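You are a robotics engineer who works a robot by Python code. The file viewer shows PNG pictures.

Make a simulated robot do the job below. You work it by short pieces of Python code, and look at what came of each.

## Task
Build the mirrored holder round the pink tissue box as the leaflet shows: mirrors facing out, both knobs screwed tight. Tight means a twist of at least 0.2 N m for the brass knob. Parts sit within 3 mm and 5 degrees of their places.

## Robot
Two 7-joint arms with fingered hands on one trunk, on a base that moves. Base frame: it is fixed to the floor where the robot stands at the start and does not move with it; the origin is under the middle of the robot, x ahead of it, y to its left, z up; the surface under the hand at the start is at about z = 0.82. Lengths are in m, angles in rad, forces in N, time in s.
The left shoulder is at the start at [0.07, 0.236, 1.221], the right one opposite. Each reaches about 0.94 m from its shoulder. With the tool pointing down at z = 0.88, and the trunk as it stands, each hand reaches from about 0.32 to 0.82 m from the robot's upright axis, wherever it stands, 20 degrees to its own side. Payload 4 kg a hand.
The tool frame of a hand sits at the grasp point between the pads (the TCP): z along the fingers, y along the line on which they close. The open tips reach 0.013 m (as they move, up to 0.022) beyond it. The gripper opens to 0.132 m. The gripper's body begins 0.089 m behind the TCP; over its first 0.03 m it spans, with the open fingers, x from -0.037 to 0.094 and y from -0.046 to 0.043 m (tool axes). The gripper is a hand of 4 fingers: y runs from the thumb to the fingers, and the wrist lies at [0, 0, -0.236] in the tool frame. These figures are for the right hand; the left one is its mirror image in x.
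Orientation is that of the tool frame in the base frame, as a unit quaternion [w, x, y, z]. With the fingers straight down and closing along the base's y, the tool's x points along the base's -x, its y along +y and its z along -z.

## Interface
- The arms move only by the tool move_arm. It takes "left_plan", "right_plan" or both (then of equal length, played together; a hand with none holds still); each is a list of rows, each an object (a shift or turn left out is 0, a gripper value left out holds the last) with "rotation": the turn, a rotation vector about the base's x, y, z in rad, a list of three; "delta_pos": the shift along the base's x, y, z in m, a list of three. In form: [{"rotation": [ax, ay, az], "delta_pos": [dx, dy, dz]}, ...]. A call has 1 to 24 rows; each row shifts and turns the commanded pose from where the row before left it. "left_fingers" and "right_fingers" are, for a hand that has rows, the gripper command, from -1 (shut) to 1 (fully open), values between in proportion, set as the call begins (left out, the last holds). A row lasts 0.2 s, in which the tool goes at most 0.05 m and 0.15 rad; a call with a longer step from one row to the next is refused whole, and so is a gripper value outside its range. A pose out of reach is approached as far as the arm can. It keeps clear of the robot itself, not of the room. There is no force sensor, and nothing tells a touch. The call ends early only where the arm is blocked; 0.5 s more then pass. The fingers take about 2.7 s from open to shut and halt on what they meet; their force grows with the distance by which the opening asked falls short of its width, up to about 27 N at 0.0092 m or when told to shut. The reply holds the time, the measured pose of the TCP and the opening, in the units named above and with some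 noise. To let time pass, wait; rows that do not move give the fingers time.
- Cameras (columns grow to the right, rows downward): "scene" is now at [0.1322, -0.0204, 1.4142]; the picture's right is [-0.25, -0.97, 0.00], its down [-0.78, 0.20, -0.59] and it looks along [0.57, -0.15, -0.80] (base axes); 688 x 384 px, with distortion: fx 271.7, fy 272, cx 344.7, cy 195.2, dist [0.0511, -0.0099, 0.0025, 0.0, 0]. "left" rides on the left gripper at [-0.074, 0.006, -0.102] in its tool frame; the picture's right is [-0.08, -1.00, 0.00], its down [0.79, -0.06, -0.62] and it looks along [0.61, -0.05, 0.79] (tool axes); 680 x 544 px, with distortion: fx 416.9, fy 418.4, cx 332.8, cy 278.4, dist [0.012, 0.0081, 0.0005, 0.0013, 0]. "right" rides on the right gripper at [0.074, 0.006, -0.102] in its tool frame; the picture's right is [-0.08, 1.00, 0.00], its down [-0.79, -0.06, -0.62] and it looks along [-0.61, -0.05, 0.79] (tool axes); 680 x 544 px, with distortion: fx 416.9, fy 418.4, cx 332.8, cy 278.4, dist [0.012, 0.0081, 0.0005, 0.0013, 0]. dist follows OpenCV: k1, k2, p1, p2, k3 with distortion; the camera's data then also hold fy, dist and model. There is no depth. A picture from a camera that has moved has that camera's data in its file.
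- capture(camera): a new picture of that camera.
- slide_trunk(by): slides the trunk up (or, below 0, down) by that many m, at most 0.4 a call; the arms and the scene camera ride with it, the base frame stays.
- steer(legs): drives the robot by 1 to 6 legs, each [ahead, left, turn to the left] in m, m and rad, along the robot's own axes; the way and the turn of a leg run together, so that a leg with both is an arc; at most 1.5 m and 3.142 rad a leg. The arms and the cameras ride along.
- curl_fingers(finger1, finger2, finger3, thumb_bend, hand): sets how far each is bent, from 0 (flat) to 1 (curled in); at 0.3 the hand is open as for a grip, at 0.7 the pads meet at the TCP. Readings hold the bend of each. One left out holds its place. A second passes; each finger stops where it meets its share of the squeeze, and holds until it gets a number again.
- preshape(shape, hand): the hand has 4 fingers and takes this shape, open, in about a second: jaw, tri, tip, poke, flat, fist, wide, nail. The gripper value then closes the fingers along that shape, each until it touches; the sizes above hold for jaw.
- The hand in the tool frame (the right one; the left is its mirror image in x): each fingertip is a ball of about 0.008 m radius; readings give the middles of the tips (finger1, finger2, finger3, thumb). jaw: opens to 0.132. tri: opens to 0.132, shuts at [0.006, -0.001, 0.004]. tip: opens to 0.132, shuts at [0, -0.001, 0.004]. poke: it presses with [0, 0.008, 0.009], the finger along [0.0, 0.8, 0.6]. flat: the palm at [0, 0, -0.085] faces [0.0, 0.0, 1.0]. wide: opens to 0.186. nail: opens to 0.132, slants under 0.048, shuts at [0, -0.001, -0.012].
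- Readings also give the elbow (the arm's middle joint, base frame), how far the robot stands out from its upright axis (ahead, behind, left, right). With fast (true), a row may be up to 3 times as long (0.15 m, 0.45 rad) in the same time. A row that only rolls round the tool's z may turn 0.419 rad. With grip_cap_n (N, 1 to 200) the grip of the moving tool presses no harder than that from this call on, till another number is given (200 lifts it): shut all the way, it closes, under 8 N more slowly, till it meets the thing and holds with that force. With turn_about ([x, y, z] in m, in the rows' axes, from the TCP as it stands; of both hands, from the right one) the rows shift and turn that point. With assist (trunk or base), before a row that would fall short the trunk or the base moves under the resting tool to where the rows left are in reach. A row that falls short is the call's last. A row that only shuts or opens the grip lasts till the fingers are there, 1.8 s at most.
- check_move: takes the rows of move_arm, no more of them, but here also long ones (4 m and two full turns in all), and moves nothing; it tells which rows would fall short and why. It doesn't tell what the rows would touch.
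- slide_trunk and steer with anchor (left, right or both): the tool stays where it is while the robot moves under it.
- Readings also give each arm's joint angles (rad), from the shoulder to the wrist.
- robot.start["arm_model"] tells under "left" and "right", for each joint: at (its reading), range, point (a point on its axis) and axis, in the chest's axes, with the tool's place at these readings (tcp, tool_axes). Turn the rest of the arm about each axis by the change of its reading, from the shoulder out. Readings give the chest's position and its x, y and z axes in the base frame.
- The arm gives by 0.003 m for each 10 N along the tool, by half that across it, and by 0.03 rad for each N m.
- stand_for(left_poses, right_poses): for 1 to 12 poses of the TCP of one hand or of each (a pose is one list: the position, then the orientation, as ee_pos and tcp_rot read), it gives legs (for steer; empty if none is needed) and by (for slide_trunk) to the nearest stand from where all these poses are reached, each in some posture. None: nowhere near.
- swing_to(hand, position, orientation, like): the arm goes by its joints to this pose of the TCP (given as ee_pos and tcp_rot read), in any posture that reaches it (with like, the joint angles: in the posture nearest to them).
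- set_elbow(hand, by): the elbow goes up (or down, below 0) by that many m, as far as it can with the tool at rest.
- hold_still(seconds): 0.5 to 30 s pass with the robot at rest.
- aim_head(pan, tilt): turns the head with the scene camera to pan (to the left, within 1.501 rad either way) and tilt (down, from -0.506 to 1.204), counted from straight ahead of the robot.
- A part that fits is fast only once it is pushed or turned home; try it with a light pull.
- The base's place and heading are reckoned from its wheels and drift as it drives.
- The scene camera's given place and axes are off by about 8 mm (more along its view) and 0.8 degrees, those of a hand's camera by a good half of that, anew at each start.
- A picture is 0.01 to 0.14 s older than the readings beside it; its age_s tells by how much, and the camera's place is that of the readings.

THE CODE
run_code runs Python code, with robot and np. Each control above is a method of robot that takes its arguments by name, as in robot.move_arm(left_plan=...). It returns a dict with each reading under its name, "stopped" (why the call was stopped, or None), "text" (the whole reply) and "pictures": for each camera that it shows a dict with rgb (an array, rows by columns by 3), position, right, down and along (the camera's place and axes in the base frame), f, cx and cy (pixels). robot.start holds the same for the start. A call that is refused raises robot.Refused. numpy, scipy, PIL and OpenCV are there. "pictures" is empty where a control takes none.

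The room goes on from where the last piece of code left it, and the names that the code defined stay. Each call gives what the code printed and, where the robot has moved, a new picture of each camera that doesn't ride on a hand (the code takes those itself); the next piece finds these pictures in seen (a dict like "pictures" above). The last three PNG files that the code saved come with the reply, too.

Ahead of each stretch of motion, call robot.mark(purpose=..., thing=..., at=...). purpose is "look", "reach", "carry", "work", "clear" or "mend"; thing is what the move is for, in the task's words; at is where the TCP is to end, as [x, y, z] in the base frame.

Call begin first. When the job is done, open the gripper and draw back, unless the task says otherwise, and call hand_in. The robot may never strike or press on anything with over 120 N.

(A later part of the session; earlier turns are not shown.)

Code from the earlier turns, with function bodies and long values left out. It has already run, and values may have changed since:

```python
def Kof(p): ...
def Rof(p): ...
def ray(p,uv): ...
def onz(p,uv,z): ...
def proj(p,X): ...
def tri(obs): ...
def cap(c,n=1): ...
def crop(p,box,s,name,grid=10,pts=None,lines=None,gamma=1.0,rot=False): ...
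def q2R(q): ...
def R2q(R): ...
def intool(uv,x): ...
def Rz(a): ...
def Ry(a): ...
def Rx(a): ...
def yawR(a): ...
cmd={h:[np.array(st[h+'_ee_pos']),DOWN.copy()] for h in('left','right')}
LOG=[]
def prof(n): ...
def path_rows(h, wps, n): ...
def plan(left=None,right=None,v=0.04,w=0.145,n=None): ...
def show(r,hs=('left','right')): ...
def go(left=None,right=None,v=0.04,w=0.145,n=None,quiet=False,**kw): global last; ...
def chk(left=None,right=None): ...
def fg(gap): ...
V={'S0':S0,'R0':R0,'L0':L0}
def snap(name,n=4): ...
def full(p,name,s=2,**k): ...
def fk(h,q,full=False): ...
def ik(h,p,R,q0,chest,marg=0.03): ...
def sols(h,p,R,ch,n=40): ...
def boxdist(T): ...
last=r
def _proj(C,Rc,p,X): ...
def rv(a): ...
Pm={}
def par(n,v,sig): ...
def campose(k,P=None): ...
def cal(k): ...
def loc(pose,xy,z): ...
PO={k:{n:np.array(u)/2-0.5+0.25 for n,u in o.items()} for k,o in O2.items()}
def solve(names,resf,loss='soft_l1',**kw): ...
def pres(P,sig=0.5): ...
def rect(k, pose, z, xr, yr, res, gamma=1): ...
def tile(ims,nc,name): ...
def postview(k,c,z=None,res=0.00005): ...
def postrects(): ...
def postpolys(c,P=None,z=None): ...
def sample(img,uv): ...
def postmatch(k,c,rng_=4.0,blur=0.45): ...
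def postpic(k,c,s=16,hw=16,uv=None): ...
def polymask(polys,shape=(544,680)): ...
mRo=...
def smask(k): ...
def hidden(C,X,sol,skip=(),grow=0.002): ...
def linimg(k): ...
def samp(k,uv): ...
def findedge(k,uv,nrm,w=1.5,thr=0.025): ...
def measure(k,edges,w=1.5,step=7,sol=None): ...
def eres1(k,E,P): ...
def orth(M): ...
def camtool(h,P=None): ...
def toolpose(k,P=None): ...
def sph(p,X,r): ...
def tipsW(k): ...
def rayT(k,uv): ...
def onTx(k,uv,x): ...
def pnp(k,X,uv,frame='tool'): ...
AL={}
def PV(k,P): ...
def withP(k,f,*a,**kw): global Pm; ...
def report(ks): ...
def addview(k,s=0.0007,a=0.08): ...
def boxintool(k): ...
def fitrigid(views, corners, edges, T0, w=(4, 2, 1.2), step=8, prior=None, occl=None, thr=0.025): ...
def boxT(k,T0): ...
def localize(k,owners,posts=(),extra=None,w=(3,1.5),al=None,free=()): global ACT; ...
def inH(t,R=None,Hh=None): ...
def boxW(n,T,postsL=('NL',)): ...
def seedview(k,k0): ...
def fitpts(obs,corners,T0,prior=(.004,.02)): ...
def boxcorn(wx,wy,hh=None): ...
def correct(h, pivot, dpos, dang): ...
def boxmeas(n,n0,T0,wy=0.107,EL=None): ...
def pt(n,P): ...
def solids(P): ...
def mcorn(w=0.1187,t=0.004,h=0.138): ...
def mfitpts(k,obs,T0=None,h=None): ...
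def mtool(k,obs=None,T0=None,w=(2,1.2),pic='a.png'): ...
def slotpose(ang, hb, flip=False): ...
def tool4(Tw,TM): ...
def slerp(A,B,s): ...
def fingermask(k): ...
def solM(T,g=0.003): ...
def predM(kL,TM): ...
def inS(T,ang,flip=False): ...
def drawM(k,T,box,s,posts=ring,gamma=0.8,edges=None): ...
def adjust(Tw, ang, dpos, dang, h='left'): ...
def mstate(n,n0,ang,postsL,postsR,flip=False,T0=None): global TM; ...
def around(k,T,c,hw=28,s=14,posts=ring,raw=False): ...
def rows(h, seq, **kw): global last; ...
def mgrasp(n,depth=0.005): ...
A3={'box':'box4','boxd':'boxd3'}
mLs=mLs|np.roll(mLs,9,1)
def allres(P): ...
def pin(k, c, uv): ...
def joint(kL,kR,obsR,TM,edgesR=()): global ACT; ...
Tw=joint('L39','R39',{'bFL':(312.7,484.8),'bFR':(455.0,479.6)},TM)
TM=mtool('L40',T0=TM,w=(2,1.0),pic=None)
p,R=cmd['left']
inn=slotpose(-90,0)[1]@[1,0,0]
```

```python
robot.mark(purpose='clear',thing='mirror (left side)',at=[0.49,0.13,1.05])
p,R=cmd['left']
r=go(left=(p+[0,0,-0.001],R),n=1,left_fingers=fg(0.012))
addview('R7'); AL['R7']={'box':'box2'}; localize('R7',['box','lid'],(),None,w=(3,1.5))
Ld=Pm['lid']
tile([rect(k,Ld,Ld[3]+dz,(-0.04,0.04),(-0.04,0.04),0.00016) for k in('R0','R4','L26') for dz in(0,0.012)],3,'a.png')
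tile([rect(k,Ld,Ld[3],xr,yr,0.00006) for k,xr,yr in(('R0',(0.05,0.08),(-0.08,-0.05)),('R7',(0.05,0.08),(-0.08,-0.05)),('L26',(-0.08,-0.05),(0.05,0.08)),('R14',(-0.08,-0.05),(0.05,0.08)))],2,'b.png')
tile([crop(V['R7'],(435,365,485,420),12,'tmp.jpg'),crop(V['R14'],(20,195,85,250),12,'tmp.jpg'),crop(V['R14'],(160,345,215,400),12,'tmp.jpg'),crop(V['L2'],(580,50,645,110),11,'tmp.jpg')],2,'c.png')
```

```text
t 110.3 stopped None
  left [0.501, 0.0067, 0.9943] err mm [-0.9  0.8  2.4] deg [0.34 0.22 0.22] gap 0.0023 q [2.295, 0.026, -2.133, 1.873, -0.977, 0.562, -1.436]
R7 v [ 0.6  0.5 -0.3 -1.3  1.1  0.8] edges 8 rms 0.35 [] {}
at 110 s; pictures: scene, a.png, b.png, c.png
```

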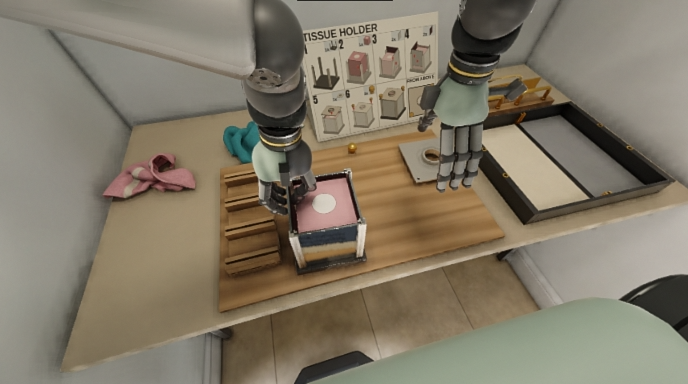

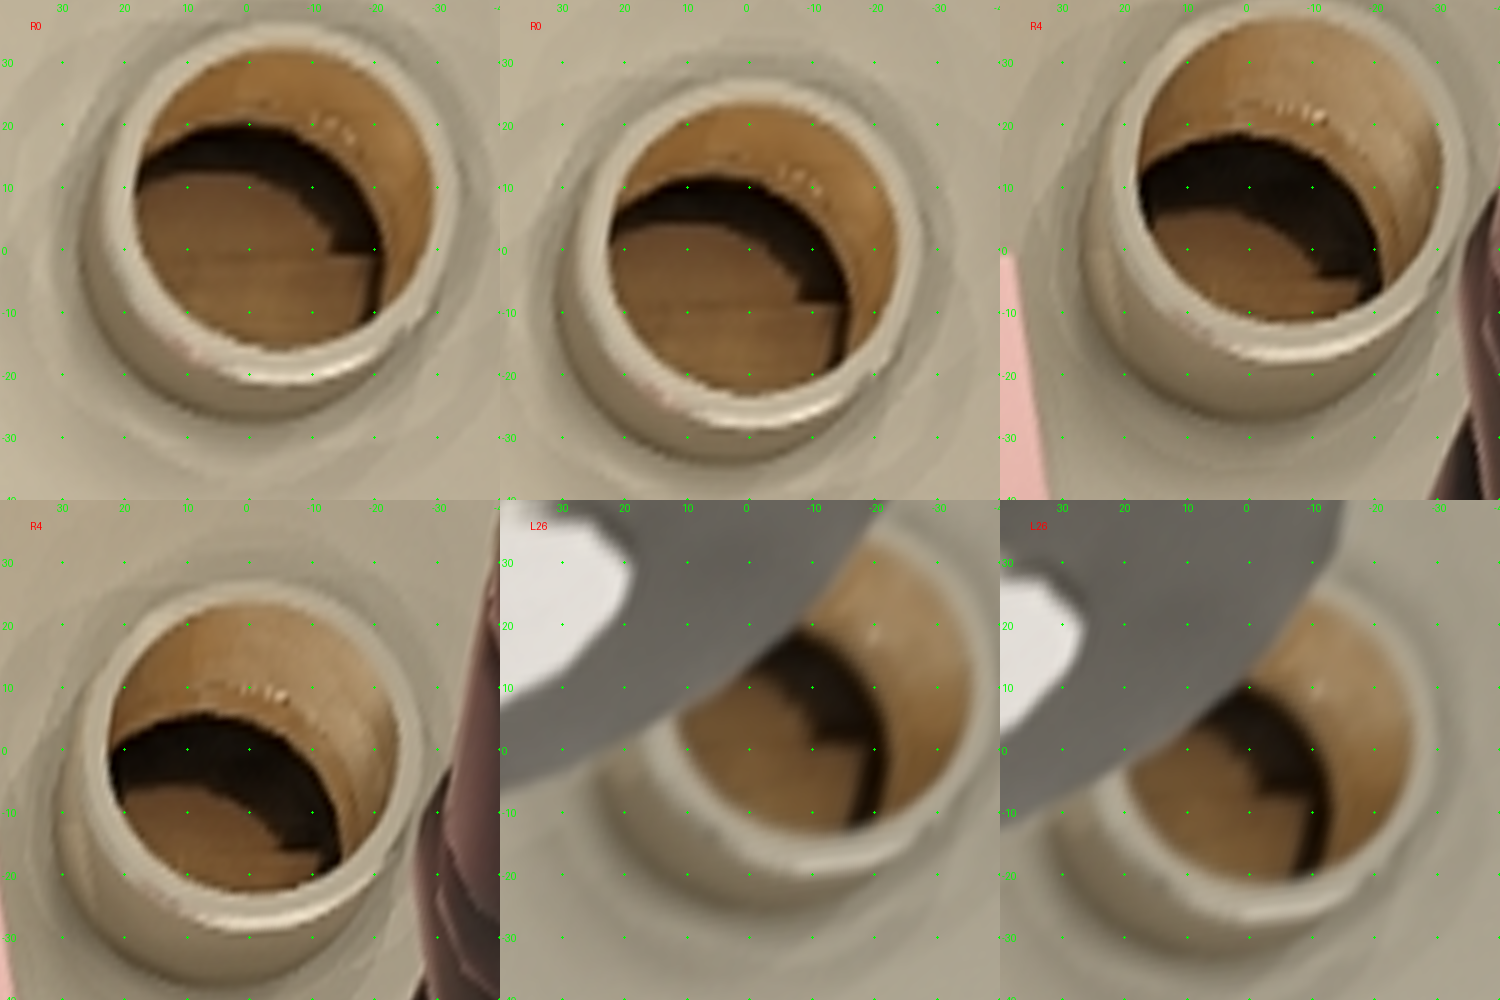

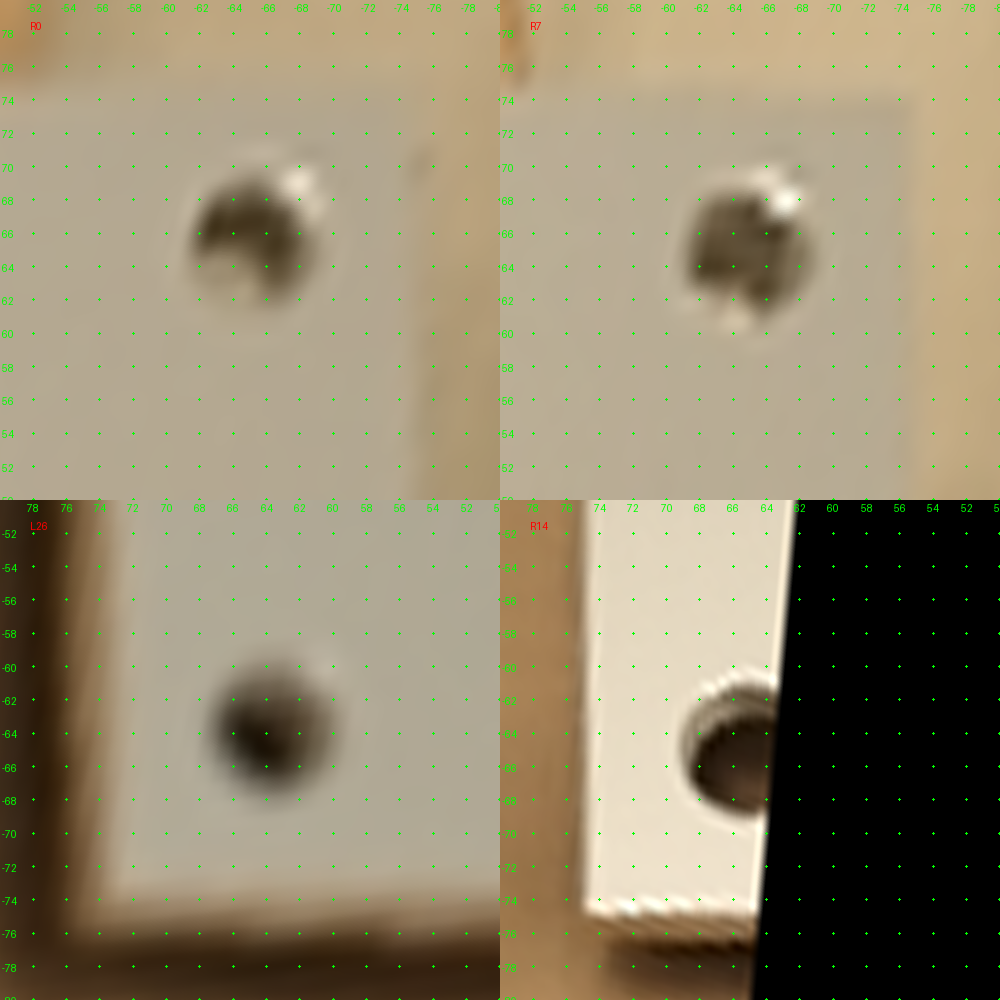

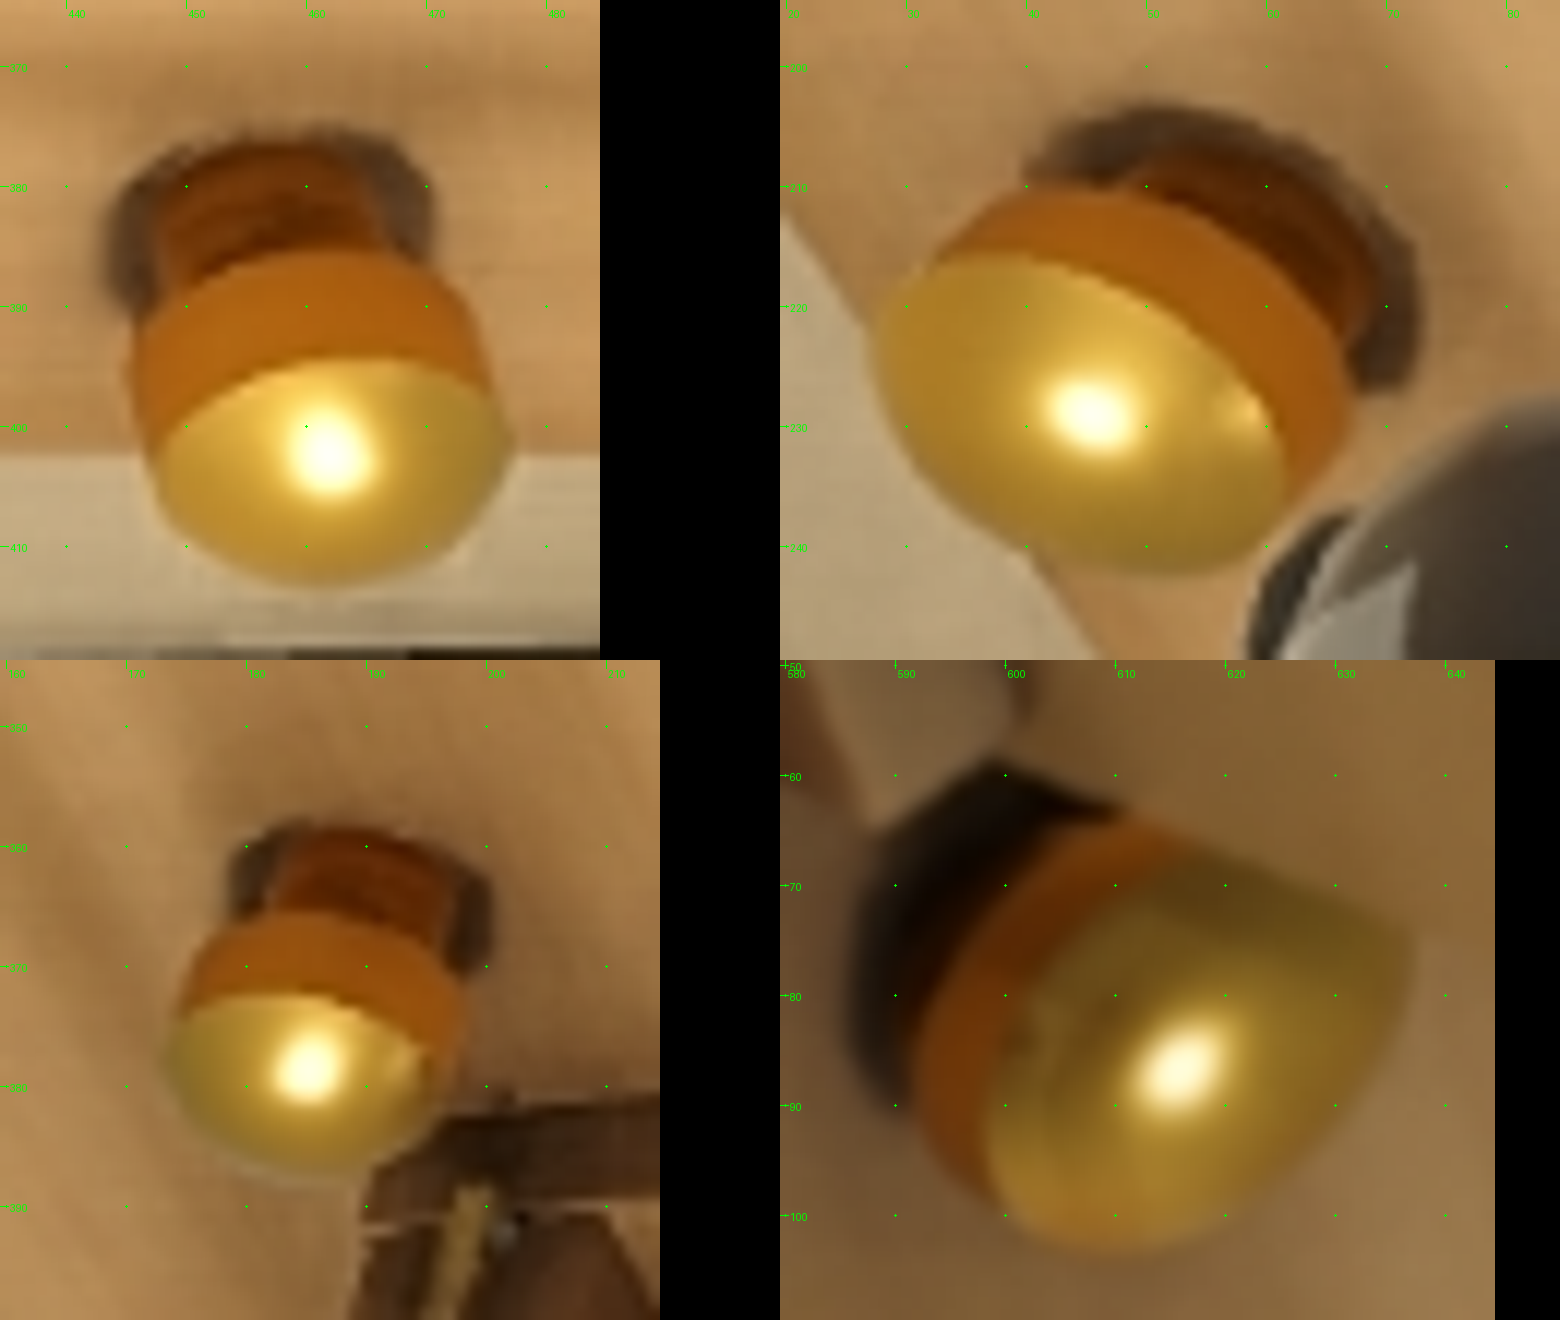

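```python
import inspect
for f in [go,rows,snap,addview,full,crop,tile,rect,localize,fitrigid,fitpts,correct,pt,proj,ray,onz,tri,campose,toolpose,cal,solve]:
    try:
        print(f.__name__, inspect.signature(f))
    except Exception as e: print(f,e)
snap('L42',1); snap('R42',1); snap('S42',1)
print({k:v for k,v in last.items() if k not in('pictures','text')})
full(V['L42'],'a.png',1.5); full(V['R42'],'b.png',1.5); full(V['S42'],'c.png',1.5)
```

```text
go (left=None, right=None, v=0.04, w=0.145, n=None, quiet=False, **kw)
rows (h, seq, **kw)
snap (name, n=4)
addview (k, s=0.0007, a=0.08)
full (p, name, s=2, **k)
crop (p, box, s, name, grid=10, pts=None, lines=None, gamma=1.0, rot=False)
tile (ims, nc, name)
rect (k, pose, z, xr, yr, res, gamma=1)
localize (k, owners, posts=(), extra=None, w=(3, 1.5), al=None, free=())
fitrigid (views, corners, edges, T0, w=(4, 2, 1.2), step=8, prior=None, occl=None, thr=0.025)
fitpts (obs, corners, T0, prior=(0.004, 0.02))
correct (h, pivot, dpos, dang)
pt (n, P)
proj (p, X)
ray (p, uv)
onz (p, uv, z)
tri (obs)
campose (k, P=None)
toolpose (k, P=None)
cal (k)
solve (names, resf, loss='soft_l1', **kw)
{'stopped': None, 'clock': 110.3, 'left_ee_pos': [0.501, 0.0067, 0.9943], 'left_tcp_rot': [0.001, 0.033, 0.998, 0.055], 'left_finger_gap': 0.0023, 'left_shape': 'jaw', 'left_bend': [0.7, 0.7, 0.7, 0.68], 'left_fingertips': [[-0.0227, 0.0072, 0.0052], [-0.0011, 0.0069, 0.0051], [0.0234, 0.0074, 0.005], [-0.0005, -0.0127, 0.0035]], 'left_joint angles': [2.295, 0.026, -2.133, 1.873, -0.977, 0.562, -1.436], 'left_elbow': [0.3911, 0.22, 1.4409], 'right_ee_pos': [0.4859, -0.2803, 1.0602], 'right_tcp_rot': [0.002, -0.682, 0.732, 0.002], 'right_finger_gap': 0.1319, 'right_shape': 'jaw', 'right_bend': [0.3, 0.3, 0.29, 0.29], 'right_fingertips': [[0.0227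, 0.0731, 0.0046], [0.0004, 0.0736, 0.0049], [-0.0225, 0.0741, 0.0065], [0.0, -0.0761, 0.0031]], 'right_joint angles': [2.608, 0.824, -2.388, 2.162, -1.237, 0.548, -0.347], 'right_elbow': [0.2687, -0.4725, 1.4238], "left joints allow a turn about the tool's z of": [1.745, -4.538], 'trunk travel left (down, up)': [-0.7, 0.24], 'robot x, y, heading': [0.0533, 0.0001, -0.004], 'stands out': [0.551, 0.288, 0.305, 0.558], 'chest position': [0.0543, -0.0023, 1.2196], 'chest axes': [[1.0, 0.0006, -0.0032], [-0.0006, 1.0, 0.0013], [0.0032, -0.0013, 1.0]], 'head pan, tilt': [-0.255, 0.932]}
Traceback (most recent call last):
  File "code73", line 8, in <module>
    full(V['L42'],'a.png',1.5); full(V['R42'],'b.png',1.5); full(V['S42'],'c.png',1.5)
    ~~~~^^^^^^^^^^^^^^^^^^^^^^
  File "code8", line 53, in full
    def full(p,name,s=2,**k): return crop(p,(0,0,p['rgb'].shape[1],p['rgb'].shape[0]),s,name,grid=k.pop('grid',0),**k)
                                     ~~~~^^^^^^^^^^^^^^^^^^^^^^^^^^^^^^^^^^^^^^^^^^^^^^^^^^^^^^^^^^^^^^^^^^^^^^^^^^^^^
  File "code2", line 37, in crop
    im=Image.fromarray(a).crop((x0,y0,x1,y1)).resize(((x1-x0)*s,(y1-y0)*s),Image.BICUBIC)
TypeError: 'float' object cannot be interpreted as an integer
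at 110 s; pictures: none, as the robot has not moved
```

```python
full(V['L42'],'a.png',2); full(V['R42'],'b.png',2); full(V['S42'],'c.png',2)
print(cmd)
```

```text
{'left': [array([0.5019, 0.0059, 0.9919]), array([[-0.9976,  0.0692,  0.0098],
       [ 0.0699,  0.9921,  0.1037],
       [-0.0025,  0.1042, -0.9946]])], 'right': [array([ 0.485, -0.28 ,  1.06 ]), array([[-0.0698, -0.9976,  0.    ],
       [-0.9976,  0.0698,  0.    ],
       [ 0.    ,  0.    , -1.    ]])]}
at 110 s; pictures: a.png, b.png, c.png
```

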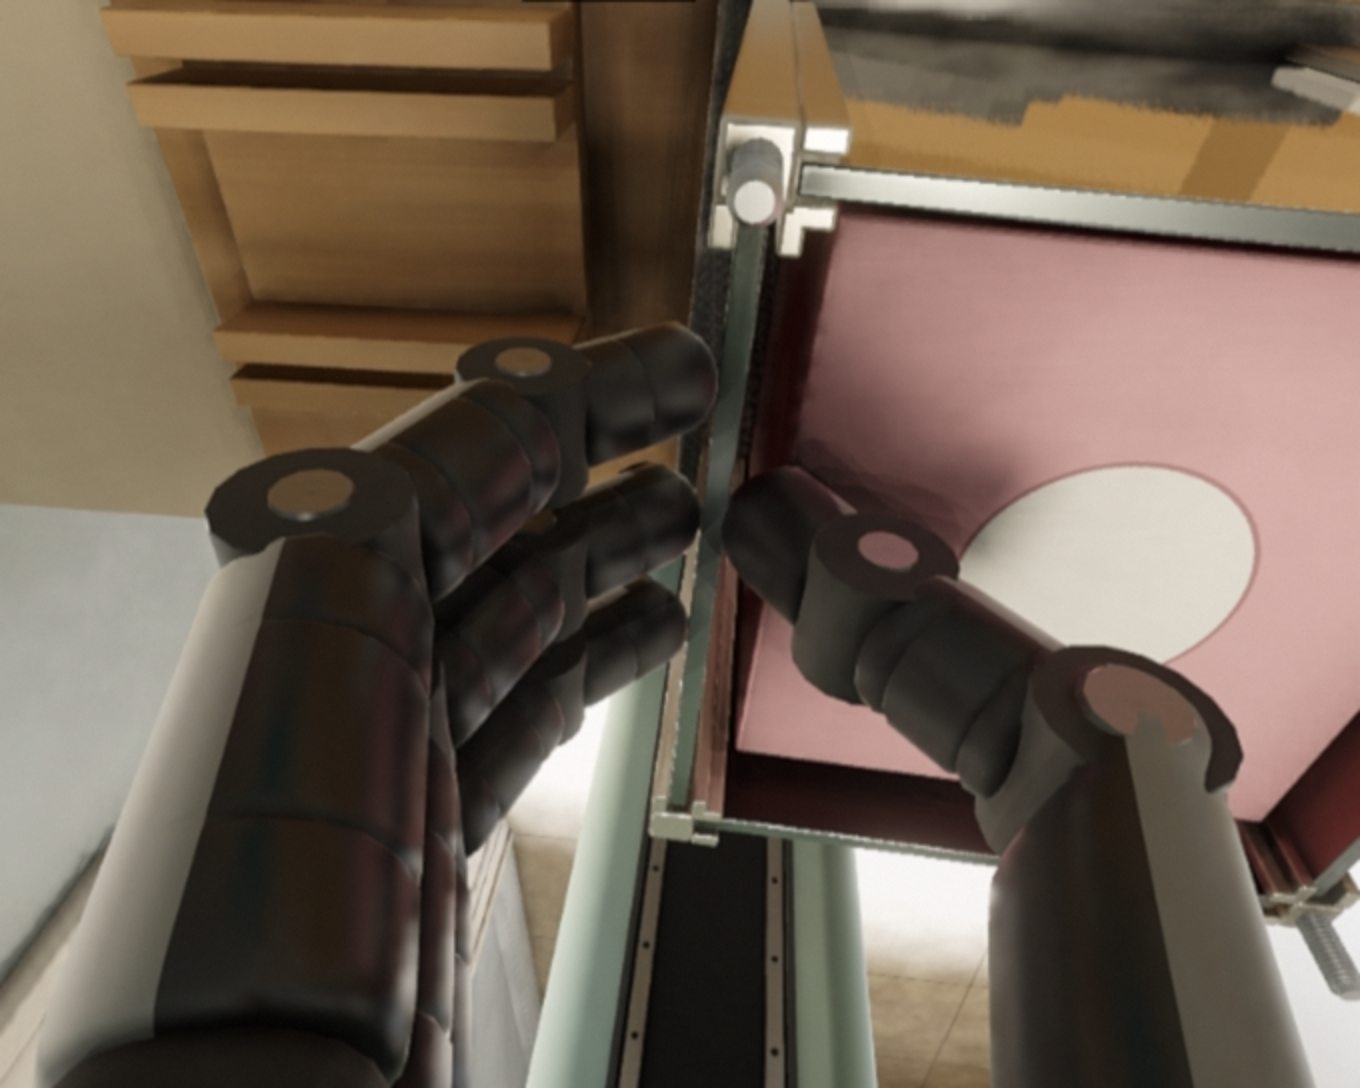

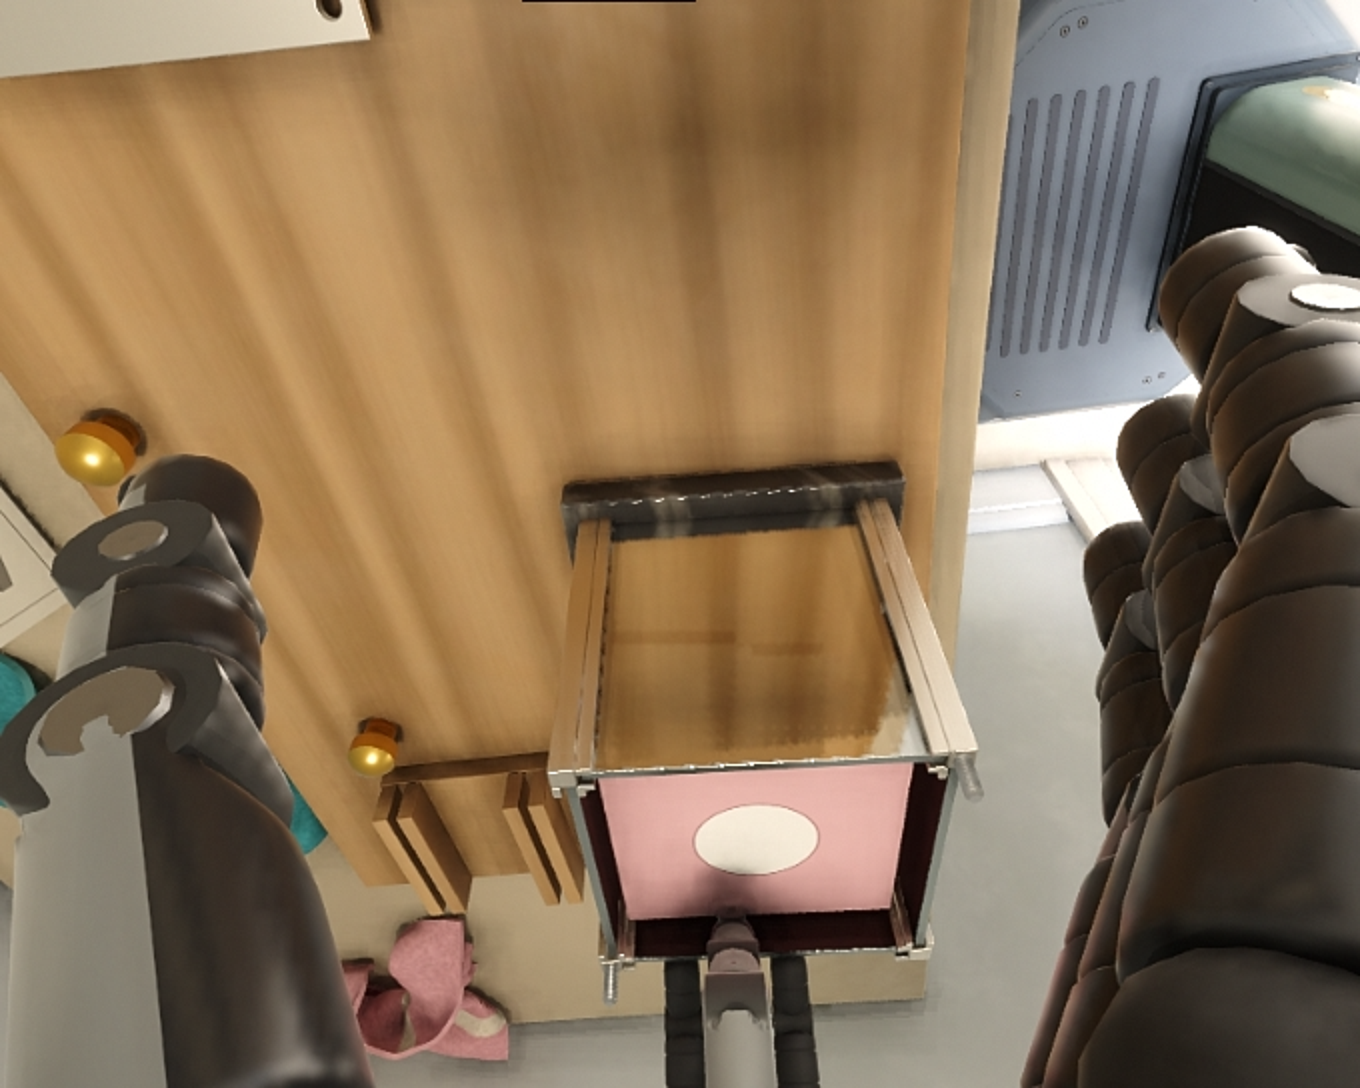

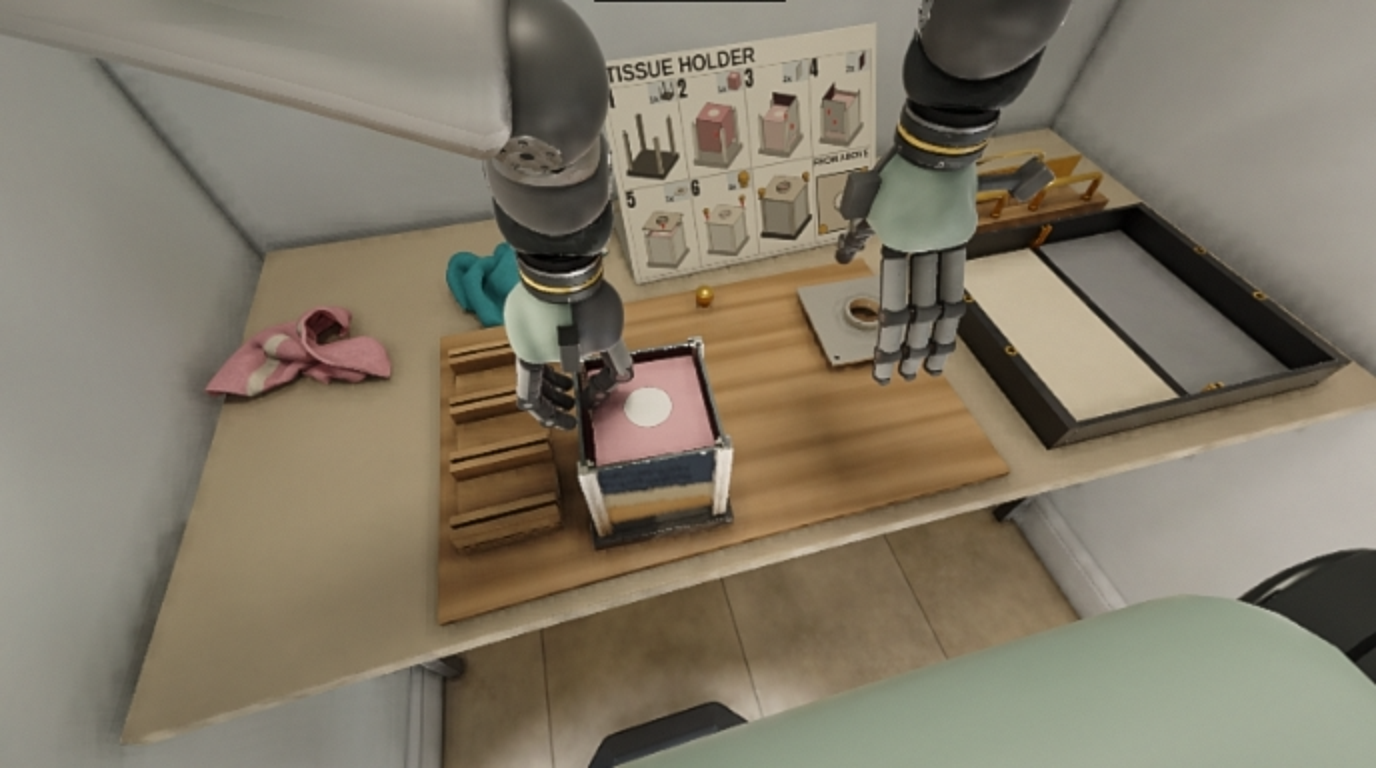

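```python
crop(V['R42'],(280,430,490,520),6,'a.png',grid=0,gamma=0.8)
crop(V['L42'],(300,40,460,280),4,'b.png',grid=0,gamma=0.8)
crop(V['S42'],(250,160,380,280),7,'c.png',grid=0,gamma=0.8)
print({k:np.round(v,4) for k,v in Pm.items() if not k.startswith('v_')})
```

```text
{'m_scene': array([-0.0005, -0.001 , -0.0043, -0.0023,  0.0075,  0.0094]), 'm_left': array([-0.0037, -0.0016, -0.0015, -0.0022, -0.0042,  0.0038]), 'm_right': array([-0.0017,  0.0038,  0.0025, -0.0067, -0.0022, -0.0012]), 'old': array([ 0.    , -0.    ,  0.0019]), 'zb': array([0.8335]), 'box': array([ 0.4849, -0.2764,  0.0896]), 'boxd': array([0.1114, 0.1116, 0.125 ]), 'hold': array([ 0.4852, -0.0586, -0.0666]), 'holdd': array([0.0772, 0.0188, 0.0693, 0.159 ]), 'lid': array([ 0.6468, -0.4039, -0.053 ,  0.8517]), 'lidd': array([0.0749, 0.0653]), 'M1': array([ 0.463 ,  0.1072, -0.0043, -0.    ]), 'M2': array([ 0.5405,  0.1071, -0.0026, -0.    ]), 'M3': array([ 0.6226,  0.1066, -0.0013, -0.    ]), 'M4': array([0.703 , 0.1068, 0.    , 0.    ]), 'Md': array([0.0595, 0.0018, 0.9844]), 'board': array([ 0.3871,  0.187 ,  0.7799, -0.4712]), 'stud': array([0.0645, 0.014 ]), 'box2': array([ 0.4894, -0.3087,  0.0693]), 'gone': array([5., 5., 0.]), 'box3': array([ 0.4845, -0.0592, -0.06  , -0.    ]), 'boxd3': array([0.1114, 0.1095, 0.1264]), 'box4': array([ 0.4863, -0.0589, -0.0647,  0.    ])}
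at 110 s; pictures: a.png, b.png, c.png
```

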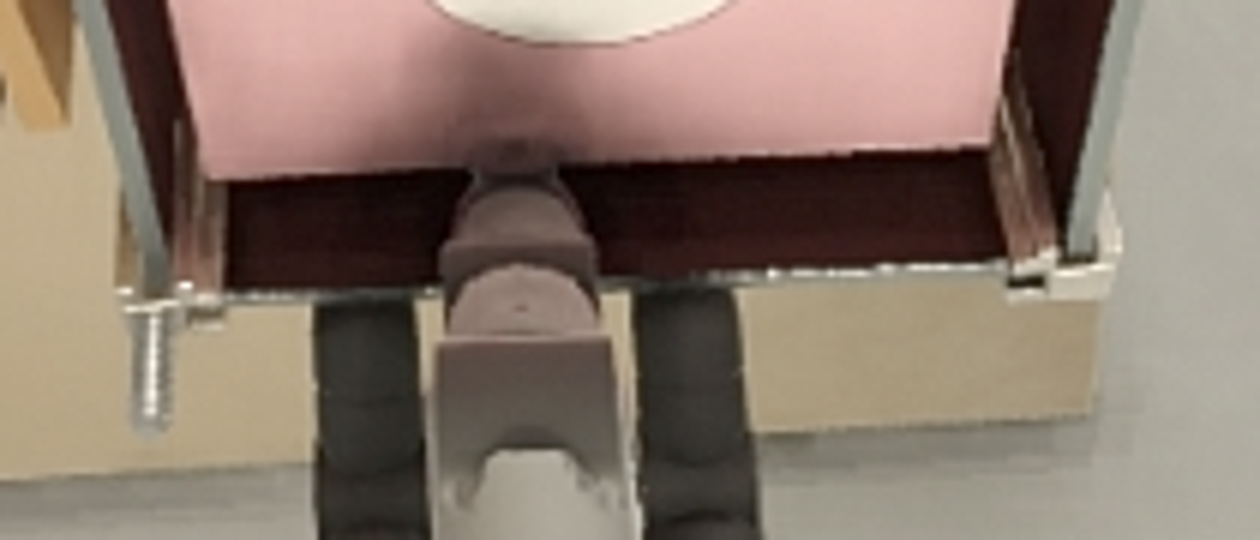

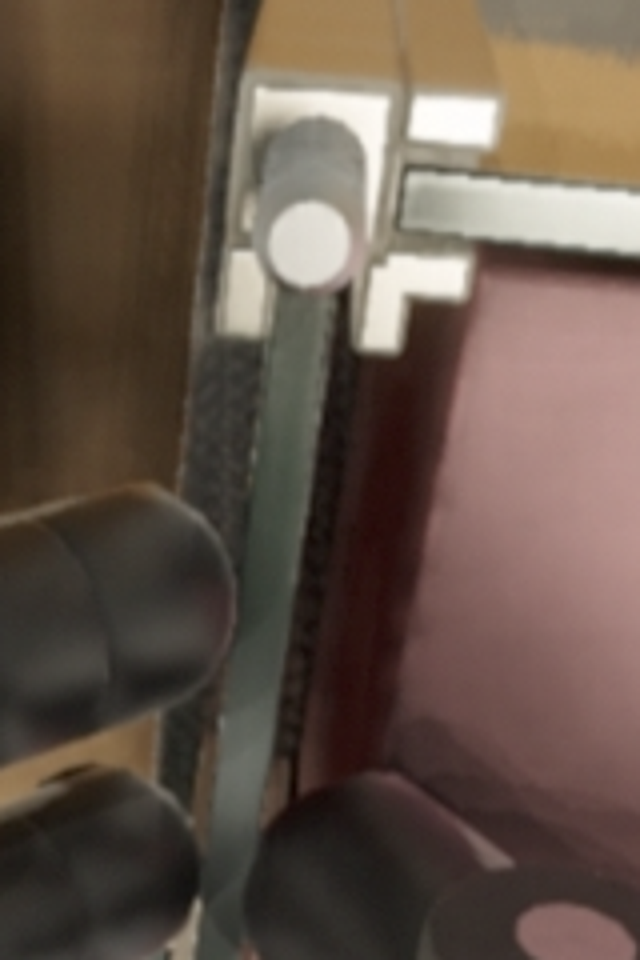

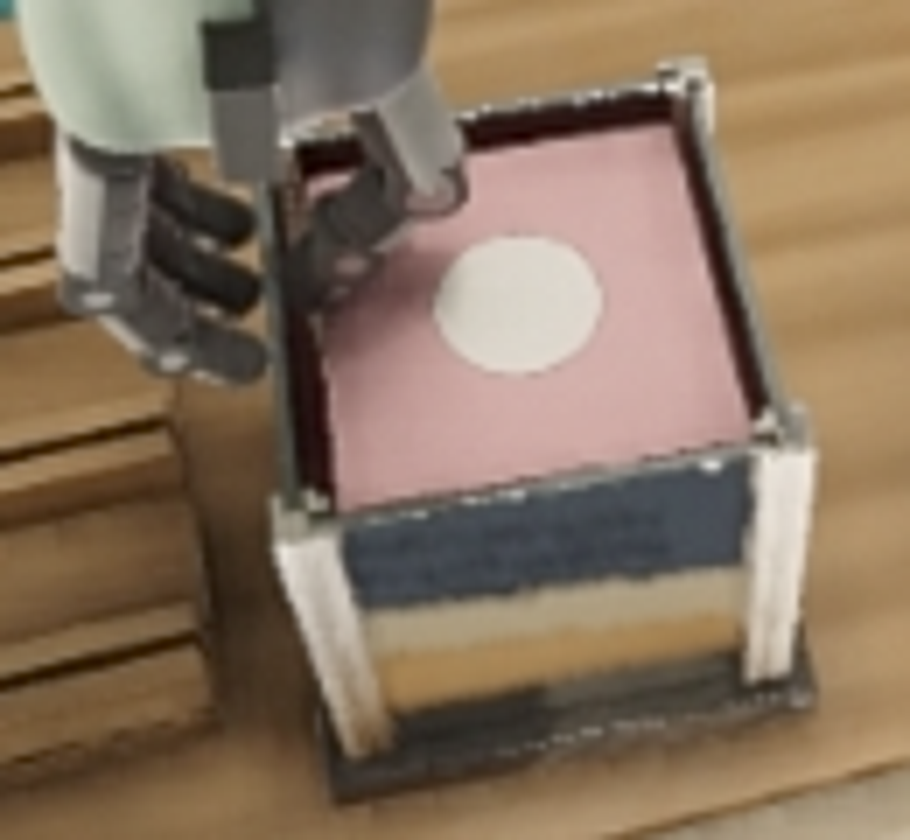

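```python
robot.mark(purpose='clear',thing='mirror',at=[0.502,0.008,1.04])
r=go(left=tuple(cmd['left']),n=2,left_fingers=fg(0.012))
print(r['left_finger_gap'],r['left_fingertips'])
if r['left_finger_gap']>0.006:
    r=go(left=(np.array([0.502,0.008,1.04]),slerp(cmd['left'][1],yawR(-4),0.5)),v=0.025)
    print(r['left_finger_gap'])
snap('R43',2); crop(V['R43'],(260,360,500,544),5,'a.png',grid=0,gamma=0.8)
seen_g={}
for l in LOG:
    for h in('left','right'):
        if h+'_finger_gap' in l: seen_g[round(l[h+'_finger_gap'],2)]=l[h+'_fingertips']
for g in sorted(seen_g): print(g,seen_g[g])
```

```text
t 111.0 stopped None
  left [0.5019, 0.0067, 0.9939] err mm [-0.   0.8  2. ] deg [0.34 0.22 0.22] gap 0.0126 q [2.295, 0.026, -2.131, 1.874, -0.977, 0.562, -1.435]
0.0126 [[-0.0236, 0.011, 0.0048], [-0.0003, 0.0114, 0.0046], [0.0223, 0.0118, 0.0051], [-0.0002, -0.0157, 0.0021]]
t 111.9 stopped None
  left [0.5008, 0.0074, 1.0422] err mm [-1.2 -0.6  2.2] deg [-0.12  0.06  0.22] gap 0.0127 q [2.37, 0.112, -2.084, 1.892, -0.991, 0.635, -1.466]
0.0127
0.0 [[-0.0227, 0.0072, 0.0052], [-0.0011, 0.0069, 0.0051], [0.0234, 0.0074, 0.005], [-0.0005, -0.0127, 0.0035]]
0.01 [[-0.0226, 0.0128, 0.0045], [-0.0006, 0.0152, 0.0047], [0.0227, 0.0143, 0.0048], [-0.0002, -0.0164, 0.0027]]
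0.02 [[-0.0226, 0.0206, 0.0051], [-0.0001, 0.0205, 0.0063], [0.0228, 0.02, 0.0057], [0.0004, -0.0209, 0.0025]]
0.03 [[-0.0226, 0.0205, 0.0045], [0.0005, 0.0203, 0.0049], [0.0231, 0.0196, 0.0041], [-0.0005, -0.0218, 0.0022]]
0.05 [[-0.0232, 0.0302, 0.0046], [-0.0004, 0.0309, 0.0046], [0.0233, 0.0303, 0.0048], [0.0001, -0.033, 0.003]]
0.11 [[0.0233, 0.0606, 0.0061], [-0.0008, 0.0604, 0.006], [-0.023, 0.0585, 0.0062], [0.0001, -0.0604, 0.0044]]
0.13 [[0.0227, 0.0731, 0.0046], [0.0004, 0.0736, 0.0049], [-0.0225, 0.0741, 0.0065], [0.0, -0.0761, 0.0031]]
at 112 s; pictures: scene, a.png
```

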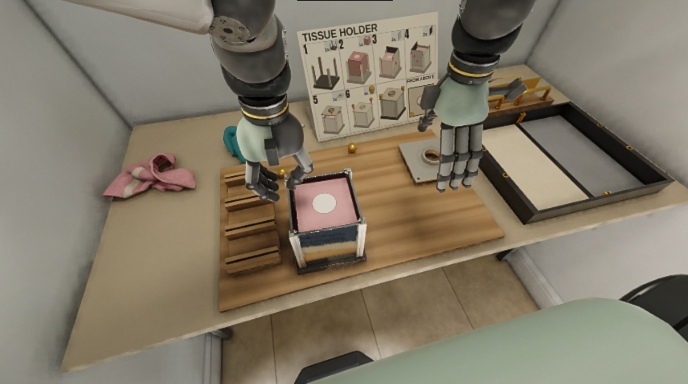

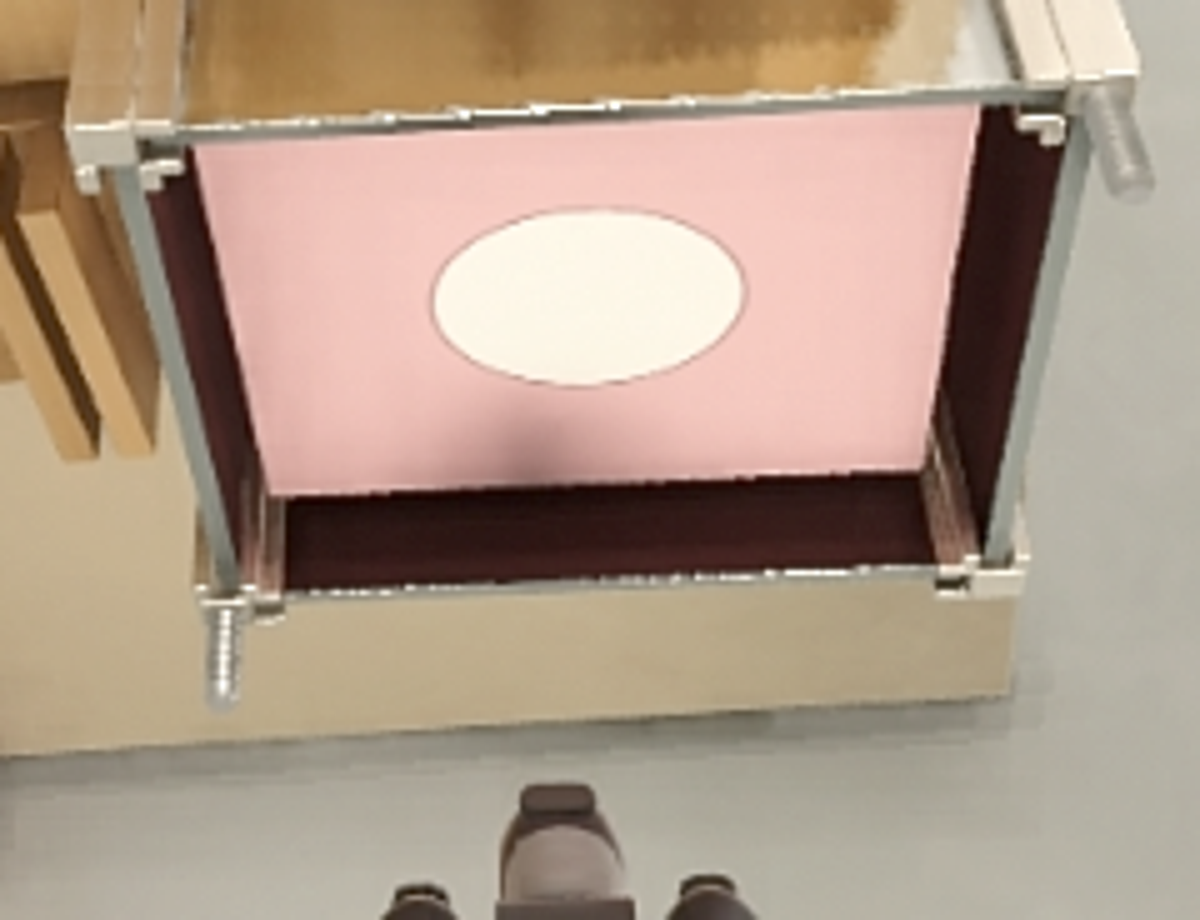

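```python
Lw=[(np.array([0.56,0.025,1.06]),yawR(3)),(np.array([0.69,0.025,1.07]),yawR(15))]
Rw=[(np.array([0.59,-0.37,1.02]),yawR(87)),(np.array([0.6468,-0.4039,0.925]),yawR(87))]
chk(left=Lw,right=Rw)
```

```text
every row is in reach
left fingertips at the last pose, as now bent (base frame): [[0.708, 0.044, 1.067], [0.686, 0.039, 1.067], [0.663, 0.033, 1.067], [0.693, 0.01, 1.069]]
right fingertips at the last pose, as now bent (base frame): [[0.572, -0.423, 0.92], [0.573, -0.4, 0.92], [0.574, -0.377, 0.919], [0.723, -0.408, 0.921]]
at 112 s; pictures: scene
```

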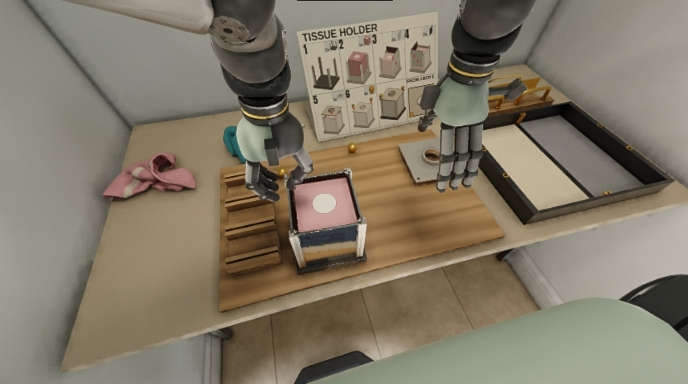

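```python
robot.mark(purpose='reach',thing='lid',at=[0.6468,-0.4039,0.866])
r=go(left=Lw,right=Rw,left_fingers=1,right_fingers=fg(0.085))
for k in('L44','R44','S44'): snap(k,4); addview(k)
full(V['L44'],'a.png',2); full(V['R44'],'b.png',2); full(V['S44'],'c.png',2)
```

```text
t 114.2 stopped None
  left [0.6893, 0.0253, 1.0729] err mm [-0.7  0.3  2.9] deg [-0.03  0.23  0.17] gap 0.1319 q [2.203, -0.112, -2.386, 1.065, -1.08, 0.962, -1.724]
  right [0.6464, -0.4047, 0.9247] err mm [-0.4 -0.8 -0.3] deg [-0.16  0.   -0.24] gap 0.0839 q [1.997, 0.784, -2.276, 1.374, -1.239, 0.363, -0.969]
at 114 s; pictures: scene, a.png, b.png, c.png
```

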